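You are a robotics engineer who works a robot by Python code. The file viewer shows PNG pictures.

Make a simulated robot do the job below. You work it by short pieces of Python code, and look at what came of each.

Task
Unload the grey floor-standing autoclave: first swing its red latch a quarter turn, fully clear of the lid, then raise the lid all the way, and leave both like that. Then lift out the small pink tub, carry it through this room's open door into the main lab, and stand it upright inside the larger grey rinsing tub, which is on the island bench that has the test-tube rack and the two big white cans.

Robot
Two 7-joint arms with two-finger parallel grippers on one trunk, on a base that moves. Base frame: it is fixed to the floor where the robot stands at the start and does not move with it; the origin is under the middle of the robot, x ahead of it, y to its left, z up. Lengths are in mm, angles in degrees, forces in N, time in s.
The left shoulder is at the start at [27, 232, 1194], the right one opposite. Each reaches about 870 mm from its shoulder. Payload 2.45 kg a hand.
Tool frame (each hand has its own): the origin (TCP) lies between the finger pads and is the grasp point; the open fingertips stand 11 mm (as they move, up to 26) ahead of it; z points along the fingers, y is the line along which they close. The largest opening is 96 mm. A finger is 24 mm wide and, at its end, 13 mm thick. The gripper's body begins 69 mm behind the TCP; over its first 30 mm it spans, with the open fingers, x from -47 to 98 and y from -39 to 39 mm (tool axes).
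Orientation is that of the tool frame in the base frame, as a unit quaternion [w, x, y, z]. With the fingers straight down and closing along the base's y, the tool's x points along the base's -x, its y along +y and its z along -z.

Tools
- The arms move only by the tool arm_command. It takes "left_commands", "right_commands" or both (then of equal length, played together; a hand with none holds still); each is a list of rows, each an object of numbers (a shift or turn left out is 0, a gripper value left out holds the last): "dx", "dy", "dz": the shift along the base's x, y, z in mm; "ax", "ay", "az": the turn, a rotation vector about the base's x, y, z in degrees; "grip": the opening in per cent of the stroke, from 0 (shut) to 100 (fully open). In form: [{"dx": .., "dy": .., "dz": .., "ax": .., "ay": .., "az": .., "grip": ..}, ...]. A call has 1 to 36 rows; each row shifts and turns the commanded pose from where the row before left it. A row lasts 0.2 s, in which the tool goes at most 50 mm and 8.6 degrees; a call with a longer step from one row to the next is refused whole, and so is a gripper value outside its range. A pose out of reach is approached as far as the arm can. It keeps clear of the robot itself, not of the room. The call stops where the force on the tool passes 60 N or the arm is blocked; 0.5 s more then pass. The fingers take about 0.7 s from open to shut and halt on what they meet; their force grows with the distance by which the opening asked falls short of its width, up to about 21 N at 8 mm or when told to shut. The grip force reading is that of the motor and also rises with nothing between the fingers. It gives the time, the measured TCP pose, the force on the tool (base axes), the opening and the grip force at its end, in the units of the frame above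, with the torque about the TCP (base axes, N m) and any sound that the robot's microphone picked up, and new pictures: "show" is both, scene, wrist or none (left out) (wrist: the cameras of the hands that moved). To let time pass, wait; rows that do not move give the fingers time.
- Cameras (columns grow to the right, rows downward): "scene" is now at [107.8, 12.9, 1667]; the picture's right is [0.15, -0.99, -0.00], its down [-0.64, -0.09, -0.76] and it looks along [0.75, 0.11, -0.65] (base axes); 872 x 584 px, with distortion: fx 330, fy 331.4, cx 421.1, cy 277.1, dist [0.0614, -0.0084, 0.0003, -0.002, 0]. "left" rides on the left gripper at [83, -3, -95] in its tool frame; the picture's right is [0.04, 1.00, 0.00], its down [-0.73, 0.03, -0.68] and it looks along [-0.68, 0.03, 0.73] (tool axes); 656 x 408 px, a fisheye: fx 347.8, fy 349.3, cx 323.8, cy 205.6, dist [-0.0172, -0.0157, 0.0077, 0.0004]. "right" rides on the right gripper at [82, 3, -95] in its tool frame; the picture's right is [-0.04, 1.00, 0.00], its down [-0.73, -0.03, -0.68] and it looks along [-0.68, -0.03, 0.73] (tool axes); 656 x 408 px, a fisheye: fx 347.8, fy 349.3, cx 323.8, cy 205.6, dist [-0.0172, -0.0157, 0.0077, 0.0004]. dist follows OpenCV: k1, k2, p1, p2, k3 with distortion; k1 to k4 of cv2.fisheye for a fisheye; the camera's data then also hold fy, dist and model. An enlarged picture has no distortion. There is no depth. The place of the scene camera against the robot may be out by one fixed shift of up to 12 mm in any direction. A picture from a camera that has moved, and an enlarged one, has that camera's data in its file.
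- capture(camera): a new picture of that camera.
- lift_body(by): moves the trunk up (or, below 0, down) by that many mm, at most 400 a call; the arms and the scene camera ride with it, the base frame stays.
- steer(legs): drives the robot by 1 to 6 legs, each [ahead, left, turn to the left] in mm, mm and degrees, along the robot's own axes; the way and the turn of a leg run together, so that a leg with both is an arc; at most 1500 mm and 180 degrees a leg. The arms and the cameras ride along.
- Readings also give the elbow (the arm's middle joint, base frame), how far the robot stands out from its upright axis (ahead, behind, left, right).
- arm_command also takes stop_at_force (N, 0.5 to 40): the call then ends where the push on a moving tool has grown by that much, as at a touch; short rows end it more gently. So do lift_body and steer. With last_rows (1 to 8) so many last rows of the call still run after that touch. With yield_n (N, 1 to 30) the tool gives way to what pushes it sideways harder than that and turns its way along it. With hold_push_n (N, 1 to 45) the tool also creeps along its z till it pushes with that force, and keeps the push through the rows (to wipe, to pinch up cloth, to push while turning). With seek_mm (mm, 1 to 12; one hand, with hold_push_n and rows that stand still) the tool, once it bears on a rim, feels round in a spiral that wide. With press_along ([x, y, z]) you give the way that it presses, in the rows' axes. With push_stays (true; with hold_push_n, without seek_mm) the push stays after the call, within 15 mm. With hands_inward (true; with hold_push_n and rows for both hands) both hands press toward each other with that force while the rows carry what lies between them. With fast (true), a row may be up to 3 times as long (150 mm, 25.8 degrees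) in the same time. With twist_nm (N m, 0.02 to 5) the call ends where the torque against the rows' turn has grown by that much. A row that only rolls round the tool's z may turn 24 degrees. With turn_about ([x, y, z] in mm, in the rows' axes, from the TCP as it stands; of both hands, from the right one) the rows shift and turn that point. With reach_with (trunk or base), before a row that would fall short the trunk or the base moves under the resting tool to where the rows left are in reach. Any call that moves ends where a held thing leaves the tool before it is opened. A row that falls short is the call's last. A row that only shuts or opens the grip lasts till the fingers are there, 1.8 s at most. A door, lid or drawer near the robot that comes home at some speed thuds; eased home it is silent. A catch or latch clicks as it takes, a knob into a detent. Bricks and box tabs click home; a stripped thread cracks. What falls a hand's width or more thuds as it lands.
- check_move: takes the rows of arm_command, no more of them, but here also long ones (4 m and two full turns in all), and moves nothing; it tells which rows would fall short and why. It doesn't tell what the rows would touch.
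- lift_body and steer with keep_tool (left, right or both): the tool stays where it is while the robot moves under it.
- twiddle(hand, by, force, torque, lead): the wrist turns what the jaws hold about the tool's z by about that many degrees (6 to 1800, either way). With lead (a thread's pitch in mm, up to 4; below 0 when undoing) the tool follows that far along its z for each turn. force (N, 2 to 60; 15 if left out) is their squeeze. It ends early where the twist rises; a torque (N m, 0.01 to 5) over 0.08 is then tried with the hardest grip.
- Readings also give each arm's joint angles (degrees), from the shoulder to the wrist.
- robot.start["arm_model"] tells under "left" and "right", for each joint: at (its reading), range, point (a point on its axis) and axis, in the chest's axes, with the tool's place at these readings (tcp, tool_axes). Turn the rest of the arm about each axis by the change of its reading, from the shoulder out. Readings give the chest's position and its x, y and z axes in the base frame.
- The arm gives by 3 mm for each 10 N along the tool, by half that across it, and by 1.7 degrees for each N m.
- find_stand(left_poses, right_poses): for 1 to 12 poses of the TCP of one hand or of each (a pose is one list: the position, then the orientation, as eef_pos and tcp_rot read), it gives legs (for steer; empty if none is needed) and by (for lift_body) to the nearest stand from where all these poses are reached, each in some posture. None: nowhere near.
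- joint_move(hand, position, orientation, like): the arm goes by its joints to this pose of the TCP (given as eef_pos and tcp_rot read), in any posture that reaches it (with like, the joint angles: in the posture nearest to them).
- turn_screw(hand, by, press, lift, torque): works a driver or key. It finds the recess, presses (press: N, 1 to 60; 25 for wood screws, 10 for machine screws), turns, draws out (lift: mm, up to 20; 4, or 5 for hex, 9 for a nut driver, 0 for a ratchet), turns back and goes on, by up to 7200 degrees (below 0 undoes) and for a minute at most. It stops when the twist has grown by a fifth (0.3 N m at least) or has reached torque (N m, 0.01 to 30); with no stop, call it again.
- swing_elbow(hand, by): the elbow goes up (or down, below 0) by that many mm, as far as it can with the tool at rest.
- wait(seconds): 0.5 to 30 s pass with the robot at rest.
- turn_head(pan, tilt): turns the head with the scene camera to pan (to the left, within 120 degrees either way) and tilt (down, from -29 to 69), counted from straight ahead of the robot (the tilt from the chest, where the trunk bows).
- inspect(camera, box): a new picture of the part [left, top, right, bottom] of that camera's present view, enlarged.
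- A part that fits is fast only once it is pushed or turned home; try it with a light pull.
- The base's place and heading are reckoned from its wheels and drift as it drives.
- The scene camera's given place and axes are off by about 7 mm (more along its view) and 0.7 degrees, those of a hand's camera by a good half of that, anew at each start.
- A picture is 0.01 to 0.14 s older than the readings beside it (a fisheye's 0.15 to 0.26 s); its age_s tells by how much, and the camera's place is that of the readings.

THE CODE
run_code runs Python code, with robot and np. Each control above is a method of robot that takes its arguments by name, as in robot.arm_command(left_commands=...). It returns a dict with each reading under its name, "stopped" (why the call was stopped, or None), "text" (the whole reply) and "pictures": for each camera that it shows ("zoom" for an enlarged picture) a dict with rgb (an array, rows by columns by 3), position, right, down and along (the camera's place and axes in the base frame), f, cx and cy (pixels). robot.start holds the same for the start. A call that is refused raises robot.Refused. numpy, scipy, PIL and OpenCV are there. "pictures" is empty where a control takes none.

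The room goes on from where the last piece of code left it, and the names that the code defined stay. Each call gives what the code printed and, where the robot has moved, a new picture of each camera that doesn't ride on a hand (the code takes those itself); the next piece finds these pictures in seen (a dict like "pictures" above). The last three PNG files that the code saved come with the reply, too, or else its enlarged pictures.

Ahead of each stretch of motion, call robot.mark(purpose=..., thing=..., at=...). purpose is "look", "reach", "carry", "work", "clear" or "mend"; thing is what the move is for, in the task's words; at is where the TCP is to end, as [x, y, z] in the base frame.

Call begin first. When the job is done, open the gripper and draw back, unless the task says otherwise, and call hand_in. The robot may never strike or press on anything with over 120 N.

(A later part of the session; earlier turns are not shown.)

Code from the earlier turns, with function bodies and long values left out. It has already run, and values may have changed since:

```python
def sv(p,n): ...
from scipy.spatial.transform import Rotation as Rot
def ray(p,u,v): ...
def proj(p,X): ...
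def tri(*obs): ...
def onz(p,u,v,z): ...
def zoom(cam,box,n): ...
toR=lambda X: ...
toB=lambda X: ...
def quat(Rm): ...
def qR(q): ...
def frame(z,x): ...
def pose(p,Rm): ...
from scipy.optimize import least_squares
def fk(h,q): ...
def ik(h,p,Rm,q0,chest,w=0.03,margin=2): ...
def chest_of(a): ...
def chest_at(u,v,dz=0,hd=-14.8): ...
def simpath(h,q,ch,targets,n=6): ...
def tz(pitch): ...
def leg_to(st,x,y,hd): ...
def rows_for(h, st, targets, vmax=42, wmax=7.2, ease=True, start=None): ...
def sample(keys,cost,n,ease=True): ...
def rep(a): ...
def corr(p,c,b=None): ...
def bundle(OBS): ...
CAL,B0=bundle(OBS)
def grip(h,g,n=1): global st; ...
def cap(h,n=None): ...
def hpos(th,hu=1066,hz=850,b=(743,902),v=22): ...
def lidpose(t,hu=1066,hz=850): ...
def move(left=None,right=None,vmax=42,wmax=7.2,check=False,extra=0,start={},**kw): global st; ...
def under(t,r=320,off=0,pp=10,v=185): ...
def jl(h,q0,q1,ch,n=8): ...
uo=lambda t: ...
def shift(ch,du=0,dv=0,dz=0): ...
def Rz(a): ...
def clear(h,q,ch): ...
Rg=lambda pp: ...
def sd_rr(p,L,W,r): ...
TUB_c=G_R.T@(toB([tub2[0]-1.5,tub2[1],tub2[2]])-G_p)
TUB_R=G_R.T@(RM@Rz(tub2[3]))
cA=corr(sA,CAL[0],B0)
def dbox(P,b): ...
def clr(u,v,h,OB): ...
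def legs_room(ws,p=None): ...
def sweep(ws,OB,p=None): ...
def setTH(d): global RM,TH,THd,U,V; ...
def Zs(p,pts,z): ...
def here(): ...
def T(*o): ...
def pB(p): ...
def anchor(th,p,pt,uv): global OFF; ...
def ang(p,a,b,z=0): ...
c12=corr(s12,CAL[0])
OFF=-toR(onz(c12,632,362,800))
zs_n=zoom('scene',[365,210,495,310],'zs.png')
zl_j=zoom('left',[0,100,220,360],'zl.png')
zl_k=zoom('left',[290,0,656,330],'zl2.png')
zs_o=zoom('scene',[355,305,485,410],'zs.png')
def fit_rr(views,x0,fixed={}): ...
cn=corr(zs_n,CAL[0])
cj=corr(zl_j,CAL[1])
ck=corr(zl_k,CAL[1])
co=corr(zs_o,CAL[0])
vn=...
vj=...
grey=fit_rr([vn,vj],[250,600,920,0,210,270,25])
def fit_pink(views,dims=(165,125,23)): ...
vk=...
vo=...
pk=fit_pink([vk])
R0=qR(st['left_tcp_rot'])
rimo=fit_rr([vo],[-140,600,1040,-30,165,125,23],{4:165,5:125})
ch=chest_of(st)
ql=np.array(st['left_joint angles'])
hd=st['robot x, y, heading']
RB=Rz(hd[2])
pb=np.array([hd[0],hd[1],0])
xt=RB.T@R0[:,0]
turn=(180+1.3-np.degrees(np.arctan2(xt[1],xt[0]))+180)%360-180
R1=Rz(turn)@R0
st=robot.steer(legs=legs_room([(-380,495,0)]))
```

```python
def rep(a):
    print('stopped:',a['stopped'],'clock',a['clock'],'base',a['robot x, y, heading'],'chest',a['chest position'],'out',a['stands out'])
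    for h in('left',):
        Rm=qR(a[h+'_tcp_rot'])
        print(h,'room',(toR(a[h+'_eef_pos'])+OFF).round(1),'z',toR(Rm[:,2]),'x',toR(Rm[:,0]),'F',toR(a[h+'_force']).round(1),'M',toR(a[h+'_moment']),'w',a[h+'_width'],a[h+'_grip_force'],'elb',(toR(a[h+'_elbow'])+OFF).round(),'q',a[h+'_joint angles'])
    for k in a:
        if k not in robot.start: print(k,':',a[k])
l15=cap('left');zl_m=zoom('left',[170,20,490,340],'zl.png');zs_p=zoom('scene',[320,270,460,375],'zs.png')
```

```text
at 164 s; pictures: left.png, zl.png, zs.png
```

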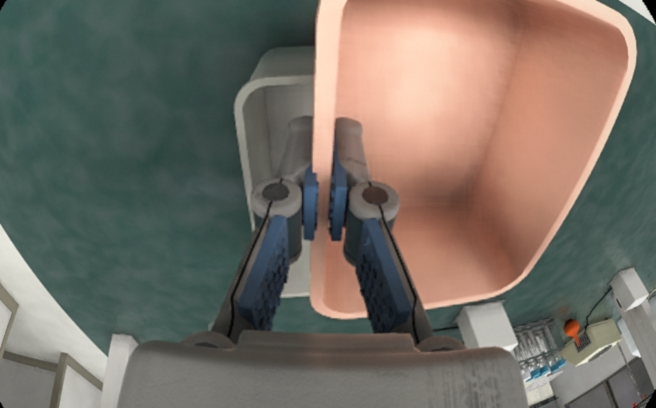

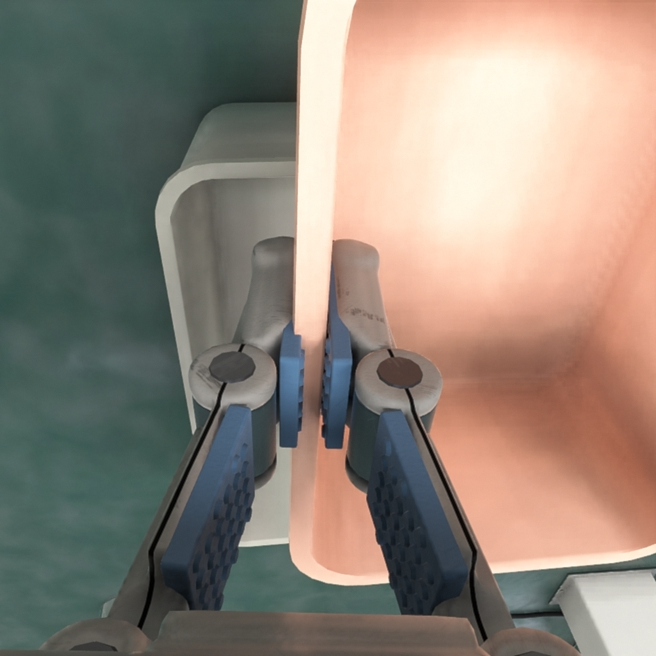

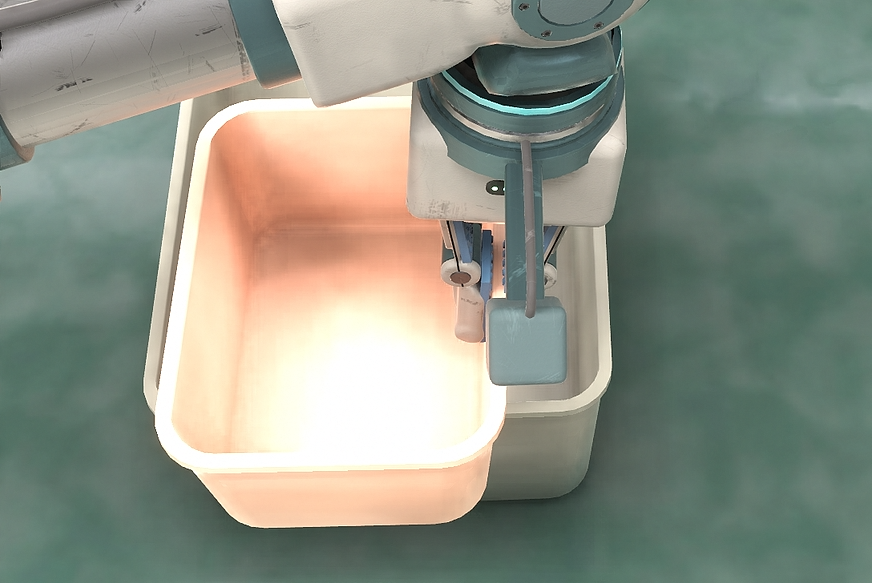

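```python
cm2=corr(zl_m,CAL[1]);cp=corr(zs_p,CAL[0])
vm=(cm2,[(290,162),(240,162),(200,164),(170,178),(155,215),(165,280),(178,350),(192,425),(245,547),(285,545)])
vp=(cp,[(181,105),(165,225),(146,360),(144,385),(605,235),(608,300),(611,365),(602,392),(575,409),(510,414)])
g2=fit_rr([vm,vp],grey)
for z in(950,961,970):
    fit_rr([vp],grey,{2:z,5:241*(1700-z)/(1700-961)});fit_rr([vm],grey,{2:z,4:203*(1700-z)/(1700-961)})
for z in(840,850,860):print(z,Zs(cm2,[(260,102)],z),Zs(cp,[(520,499)],z))
rep(robot.capture(camera='left')) if 'left_eef_pos' in robot.capture(camera='left') else None
vq=(cp,[(260,99),(380,96),(205,125),(190,180),(170,320),(156,415),(170,452),(210,468),(320,466),(450,461),(490,443),(505,405)])
pinkS=fit_rr([vq],[90,600,1083,0,125,165,23],{4:125,5:165})
print('pink by hand',toR(np.array(st['left_eef_pos'])+qR(st['left_tcp_rot'])@pk[:3])+OFF, 'cam now vs then',zl_m['position'],np.array(st['left_eef_pos'])+qR(st['left_tcp_rot'])@[83,-3,-95])
```

```text
u,v,z,yaw,Lv,Wu,r [273.4 602.7 906.8   2.2 219.9 310.4  27.2] rms 0.62
u,v,z,yaw,Lv,Wu,r [218.6 595.  950.    2.1 208.1 244.6  23.3] rms 0.14
u,v,z,yaw,Lv,Wu,r [230.5 601.9 950.    2.3 206.  259.9  23.9] rms 0.35
u,v,z,yaw,Lv,Wu,r [210.8 593.4 961.    2.1 205.  241.   23. ] rms 0.14
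u,v,z,yaw,Lv,Wu,r [219.6 601.8 961.    2.3 203.  246.8  22.7] rms 0.33
u,v,z,yaw,Lv,Wu,r [204.4 592.1 970.    2.1 202.4 238.1  22.7] rms 0.14
u,v,z,yaw,Lv,Wu,r [210.8 601.8 970.    2.3 200.5 236.1  21.7] rms 0.32
840 [[114.0, 541.0]] [[112.0, 532.0]]
850 [[112.0, 540.0]] [[107.0, 532.0]]
860 [[109.0, 540.0]] [[102.0, 531.0]]
u,v,z,yaw,Lv,Wu,r [  87.6  589.4 1084.3    1.2  125.   165.    22.6] rms 0.22
pink by hand [  92.95  599.8  1082.49] cam now vs then [-2976.  -3940.6  1167.3] [-2974.82 -3942.29  1166.88]
at 164 s; pictures: none, as the robot has not moved
```

```python
R2=Rz(1.0)@qR(st['left_tcp_rot'])
print('pink up',toR(R2@TUB_R@Rot.from_rotvec(np.radians(pk[3:])).as_matrix()@[0,0,1]))
robot.mark(purpose='carry',thing="small pink tub",at=pB([218,560,917]).tolist())
move(left=[(pB([195,557,1064]),R2,0),(pB([218,560,1040]),R2,0)],vmax=28)
l16=cap('left');zl_n=zoom('left',[170,20,490,340],'zl.png');zs_q=zoom('scene',[320,250,460,375],'zs.png')
```

```text
pink up [0.01 0.01 1.  ]
stopped: None clock 165.4 base [-2589.1, -4048.8, 158.4] chest [-2600.3, -4047.0, 1228.6] out [659.0, 298.0, 331.0, 364.0]
left room [ 218.7  558.8 1040.2] z [-0.01  0.11 -0.99] x [-1.   -0.03  0.  ] F [ 0.8 -0.4 -0.1] M [-0.03  0.02 -0.01] w 3.2 18.1 elb [ -17.  754. 1240.] q [92.7, 10.2, -89.3, 58.3, 86.8, -96.6, 50.1]
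left joints allow a turn about the tool's z of : [220.0, -120.0]
at 165 s; pictures: scene, left.png, zl.png, zs.png
```

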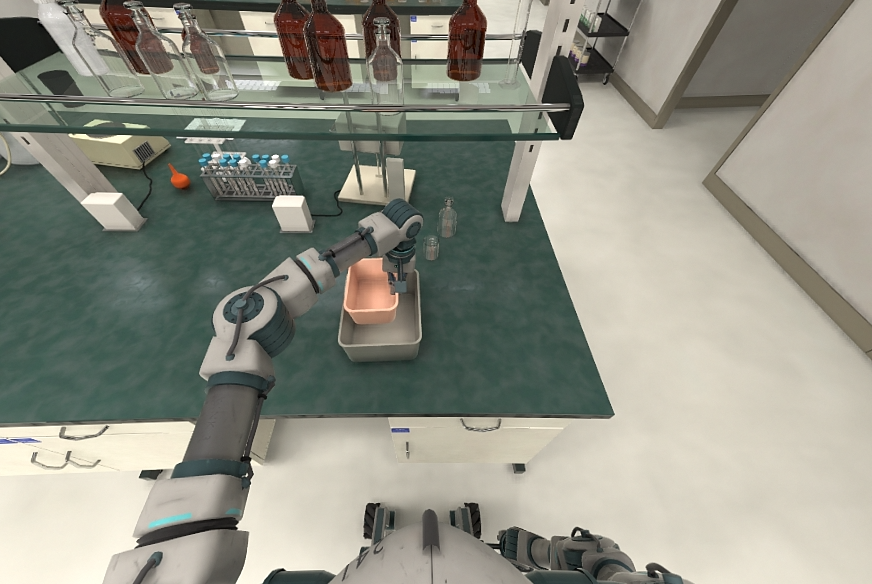

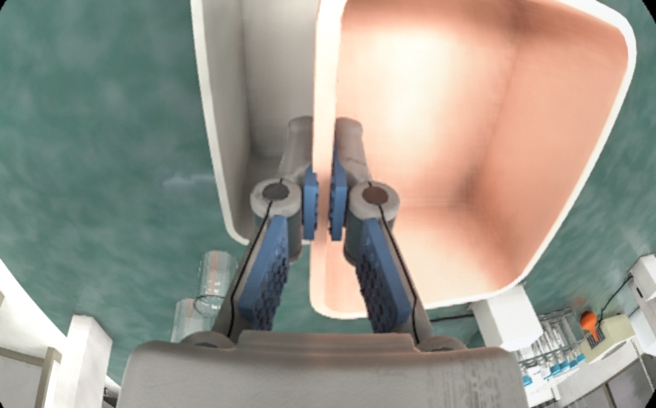

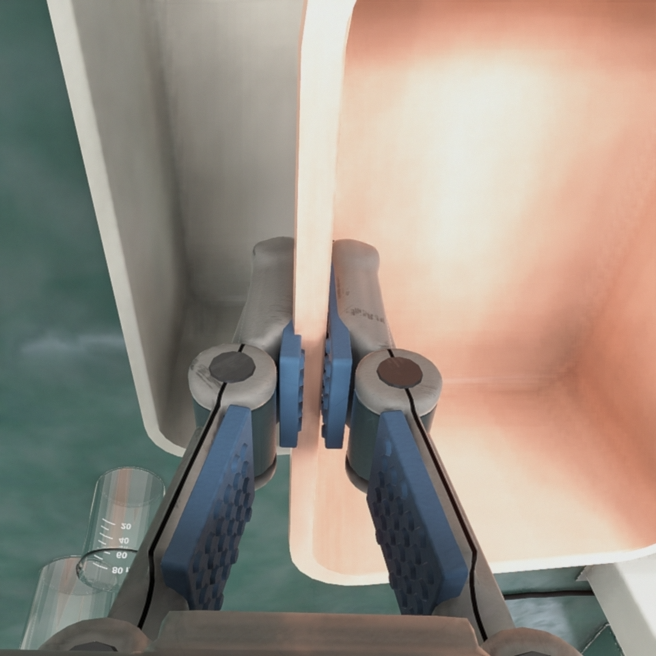

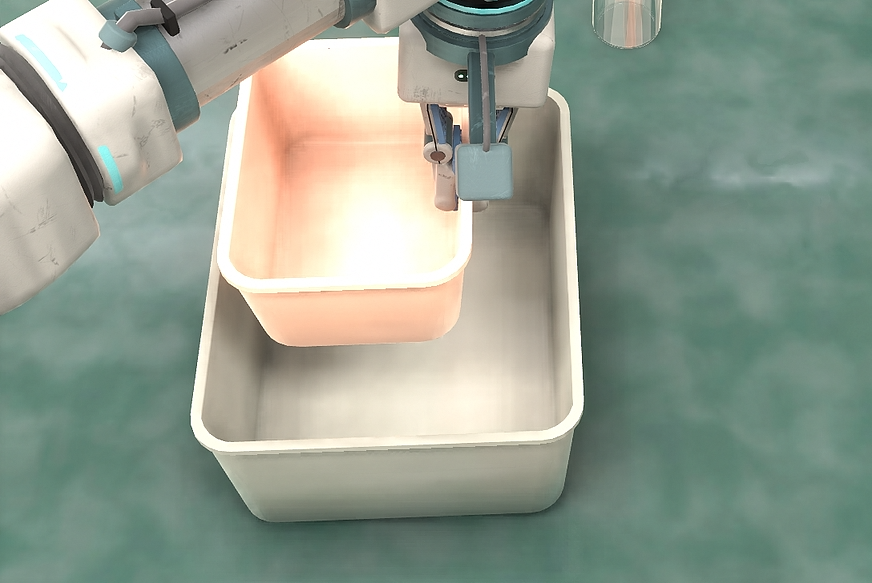

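```python
cn2=corr(zl_n,CAL[1]);cq=corr(zs_q,CAL[0])
vn2=(cn2,[(47,2),(70,108),(95,215),(120,322),(143,425),(160,447),(180,456),(283,454)])
g3=fit_rr([vm,vn2],[216,602,963,2,203,242,22],{4:204})
vq2=(cq,[(191,415),(203,310),(216,215),(232,118),(201,440),(230,451),(380,446),(540,440),(572,428),(584,400),(577,260),(570,120),(560,96)])
g4=fit_rr([vq2],g3,{2:g3[2]})
pinkS=fit_rr([(cq,[(218,250),(226,180),(240,85),(228,278),(255,291),(340,288),(430,284),(460,272),(471,245),(350,39)])],[216,610,1050,2,125,165,23],{4:125,5:165})
```

```text
u,v,z,yaw,Lv,Wu,r [221.8 602.2 958.7   2.3 204.  249.5  23.2] rms 0.38
u,v,z,yaw,Lv,Wu,r [214.  593.9 958.7   2.1 206.7 244.1  24.2] rms 0.39
u,v,z,yaw,Lv,Wu,r [ 207.1  606.3 1054.9    2.   125.   165.    23.7] rms 0.41
at 165 s; pictures: none, as the robot has not moved
```

```python
move(left=[(pB([222,561,940]),R2,0)],vmax=18)
zs_r=zoom('scene',[320,250,460,375],'zs0.png')
assert st['stopped'] is None and np.linalg.norm(st['left_force'])<3
st=robot.arm_command(left_commands=[dict(dz=-2.5)]*18,stop_at_force=2.5);rep(st)
l17=cap('left');zs_r=zoom('scene',[320,250,460,375],'zs.png')
```

```text
stopped: None clock 167.3 base [-2589.1, -4048.8, 158.4] chest [-2600.3, -4047.0, 1228.3] out [663.0, 298.0, 325.0, 365.0]
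left room [222.6 562.5 939.6] z [-0.01  0.11 -0.99] x [-1.   -0.03  0.  ] F [ 0.4 -0.1 -0.6] M [-0.03  0.03  0.01] w 3.2 18.4 elb [ -16.  747. 1186.] q [84.6, 8.9, -92.7, 54.5, 82.7, -88.0, 48.6]
left joints allow a turn about the tool's z of : [220.0, -120.0]
stopped: stopped in row 10 (left hand): the force on the tool changed by as much as was asked; the commanded pose now lies on the row's line, as far along as the tool got clock 169.9 base [-2589.1, -4048.8, 158.4] chest [-2600.1, -4047.0, 1228.3] out [663.0, 298.0, 320.0, 365.0]
left room [223.8 561.9 918. ] z [-0.01  0.11 -0.99] x [-1.   -0.03  0.  ] F [-0.1  0.5  0.4] M [-0.01 -0.01 -0.03] w 3.2 18.3 elb [ -22.  741. 1176.] q [82.5, 8.0, -93.0, 52.7, 81.4, -86.3, 48.0]
left joints allow a turn about the tool's z of : [220.0, -120.0]
stopped in row 10 (left hand) : the force on the tool changed by as much as was asked; the commanded pose now lies on the row's line, as far along as the tool got
at 170 s; pictures: scene, zs0.png, left.png, zs.png
```

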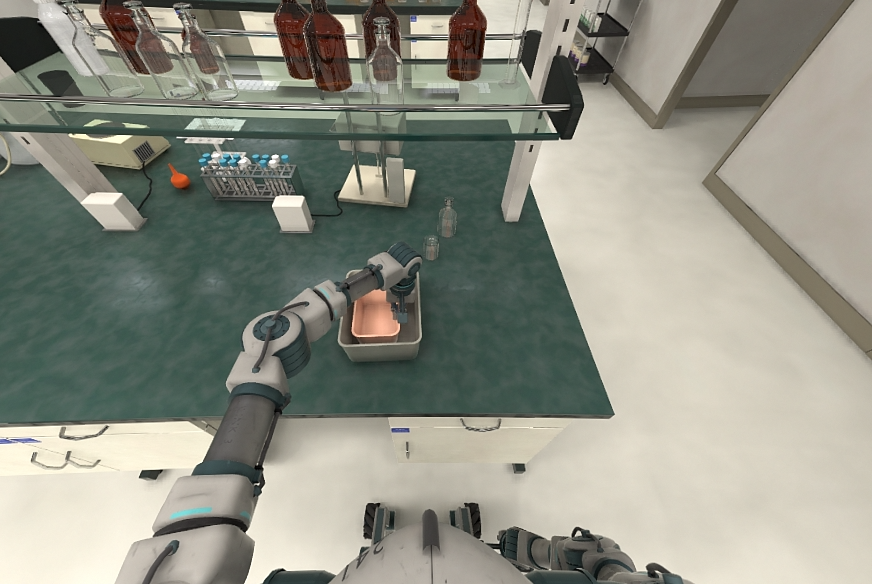

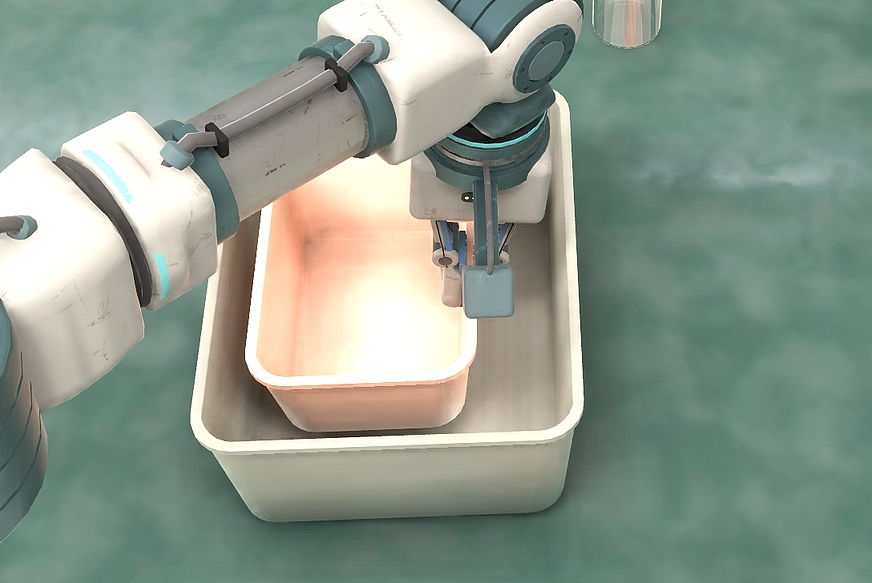

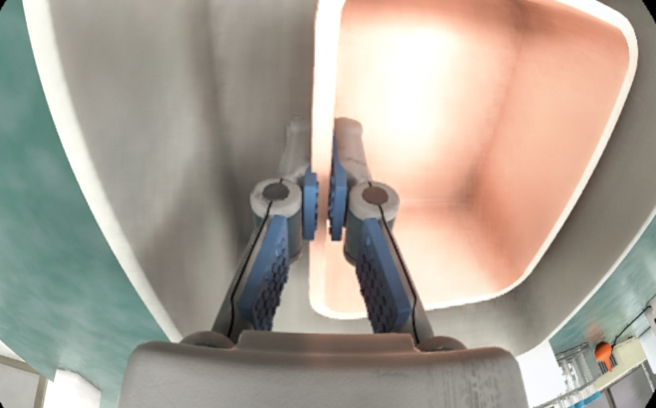

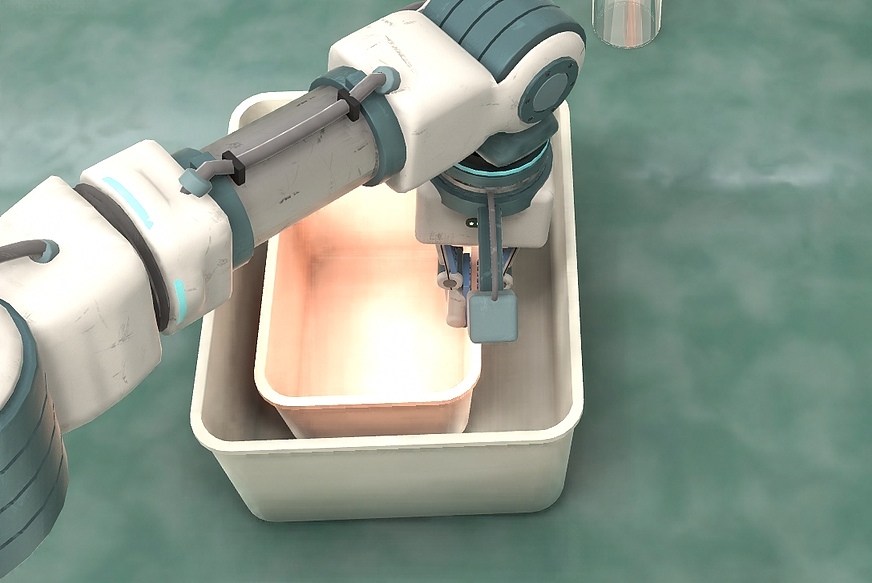

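```python
robot.mark(purpose='clear',thing="small pink tub",at=pB([30,500,1075]).tolist())
grip('left',24)
l18=cap('left','l18.png')
p=np.array(st['left_eef_pos']);Rn=qR(st['left_tcp_rot'])
move(left=[(p-60*Rn[:,2],Rn,24),(pB([218,552,1020]),Rn,24),(pB([170,540,1060]),Rn,100),(pB([30,500,1075]),Rn,100)],vmax=26)
l19=cap('left');zs_s=zoom('scene',[320,250,460,375],'zs.png')
```

```text
stopped: None clock 170.4 base [-2589.1, -4048.8, 158.4] chest [-2600.1, -4047.0, 1228.3] out [663.0, 298.0, 321.0, 365.0]
left room [223.2 562.2 918.4] z [-0.01  0.11 -0.99] x [-1.   -0.03  0.  ] F [-0.1 -0.1  0. ] M [ 0.05 -0.04 -0.06] w 22.9 0.2 elb [ -19.  743. 1176.] q [82.5, 8.1, -93.0, 52.9, 81.4, -86.4, 48.1]
left_mean force : [0.32, -0.4, -0.32]
right_mean force : [-0.16, 0.2, 0.04]
left joints allow a turn about the tool's z of : [220.0, -120.0]
stopped: None clock 173.9 base [-2589.0, -4048.8, 158.4] chest [-2599.3, -4047.2, 1227.6] out [463.0, 298.0, 352.0, 366.0]
left room [  29.2  500.5 1076. ] z [-0.01  0.12 -0.99] x [-1.   -0.03  0.01] F [0.3 0.  0. ] M [ 0.01 -0.01 -0.01] w 96.0 0.0 elb [ -20.  791. 1267.] q [97.2, 16.3, -87.9, 102.0, 96.5, -99.0, 88.1]
left joints allow a turn about the tool's z of : [260.0, -80.0]
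at 174 s; pictures: scene, l18.png, left.png, zs.png
```

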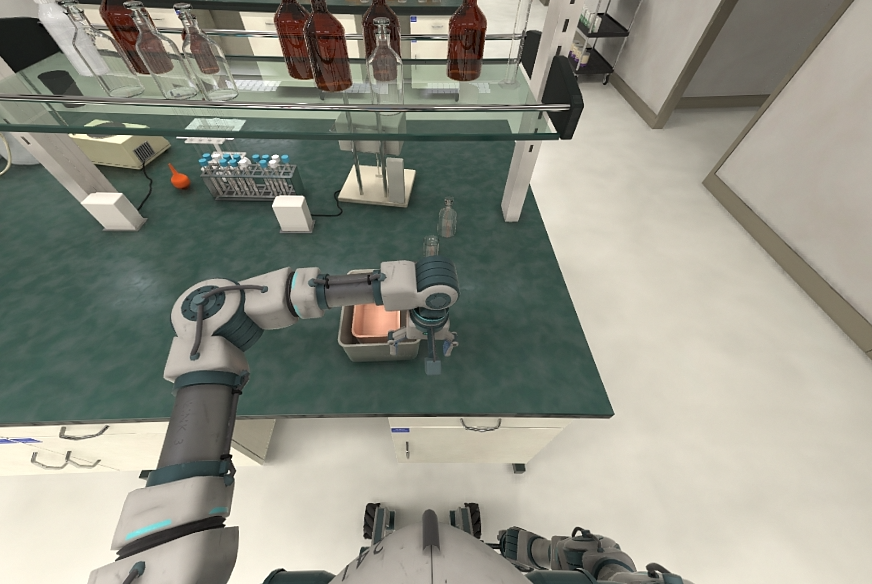

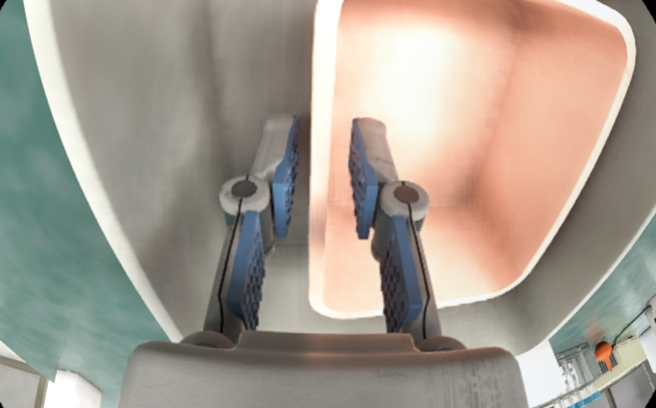

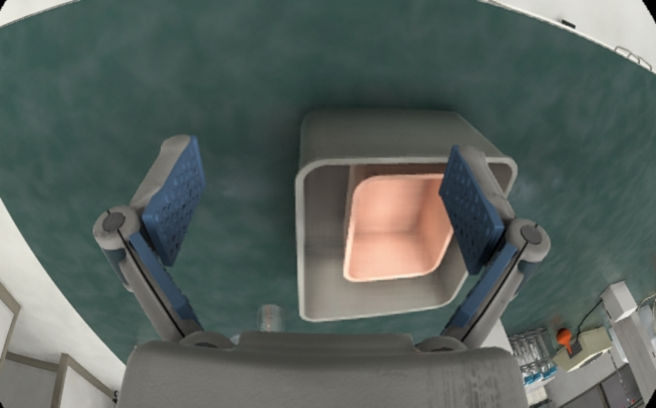

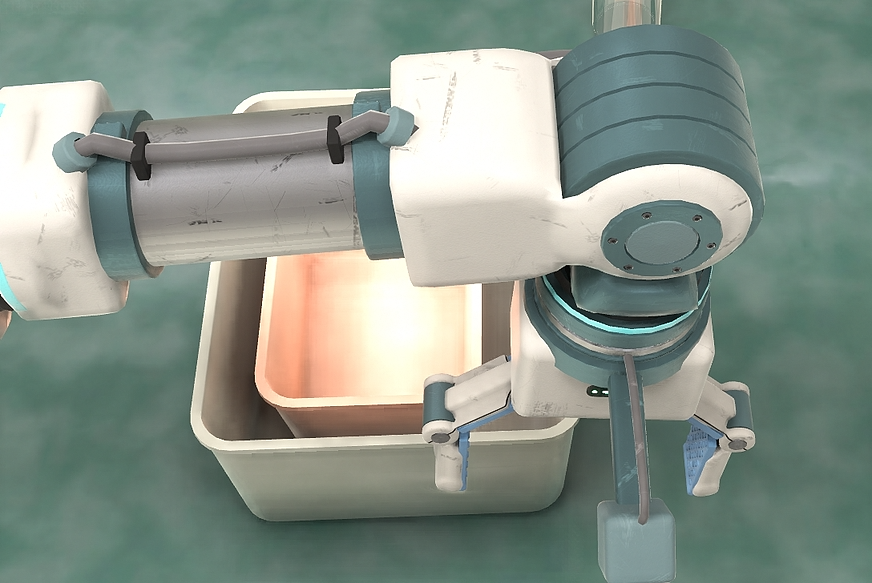

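Request:
hand_in()

```text
Handed in.
```

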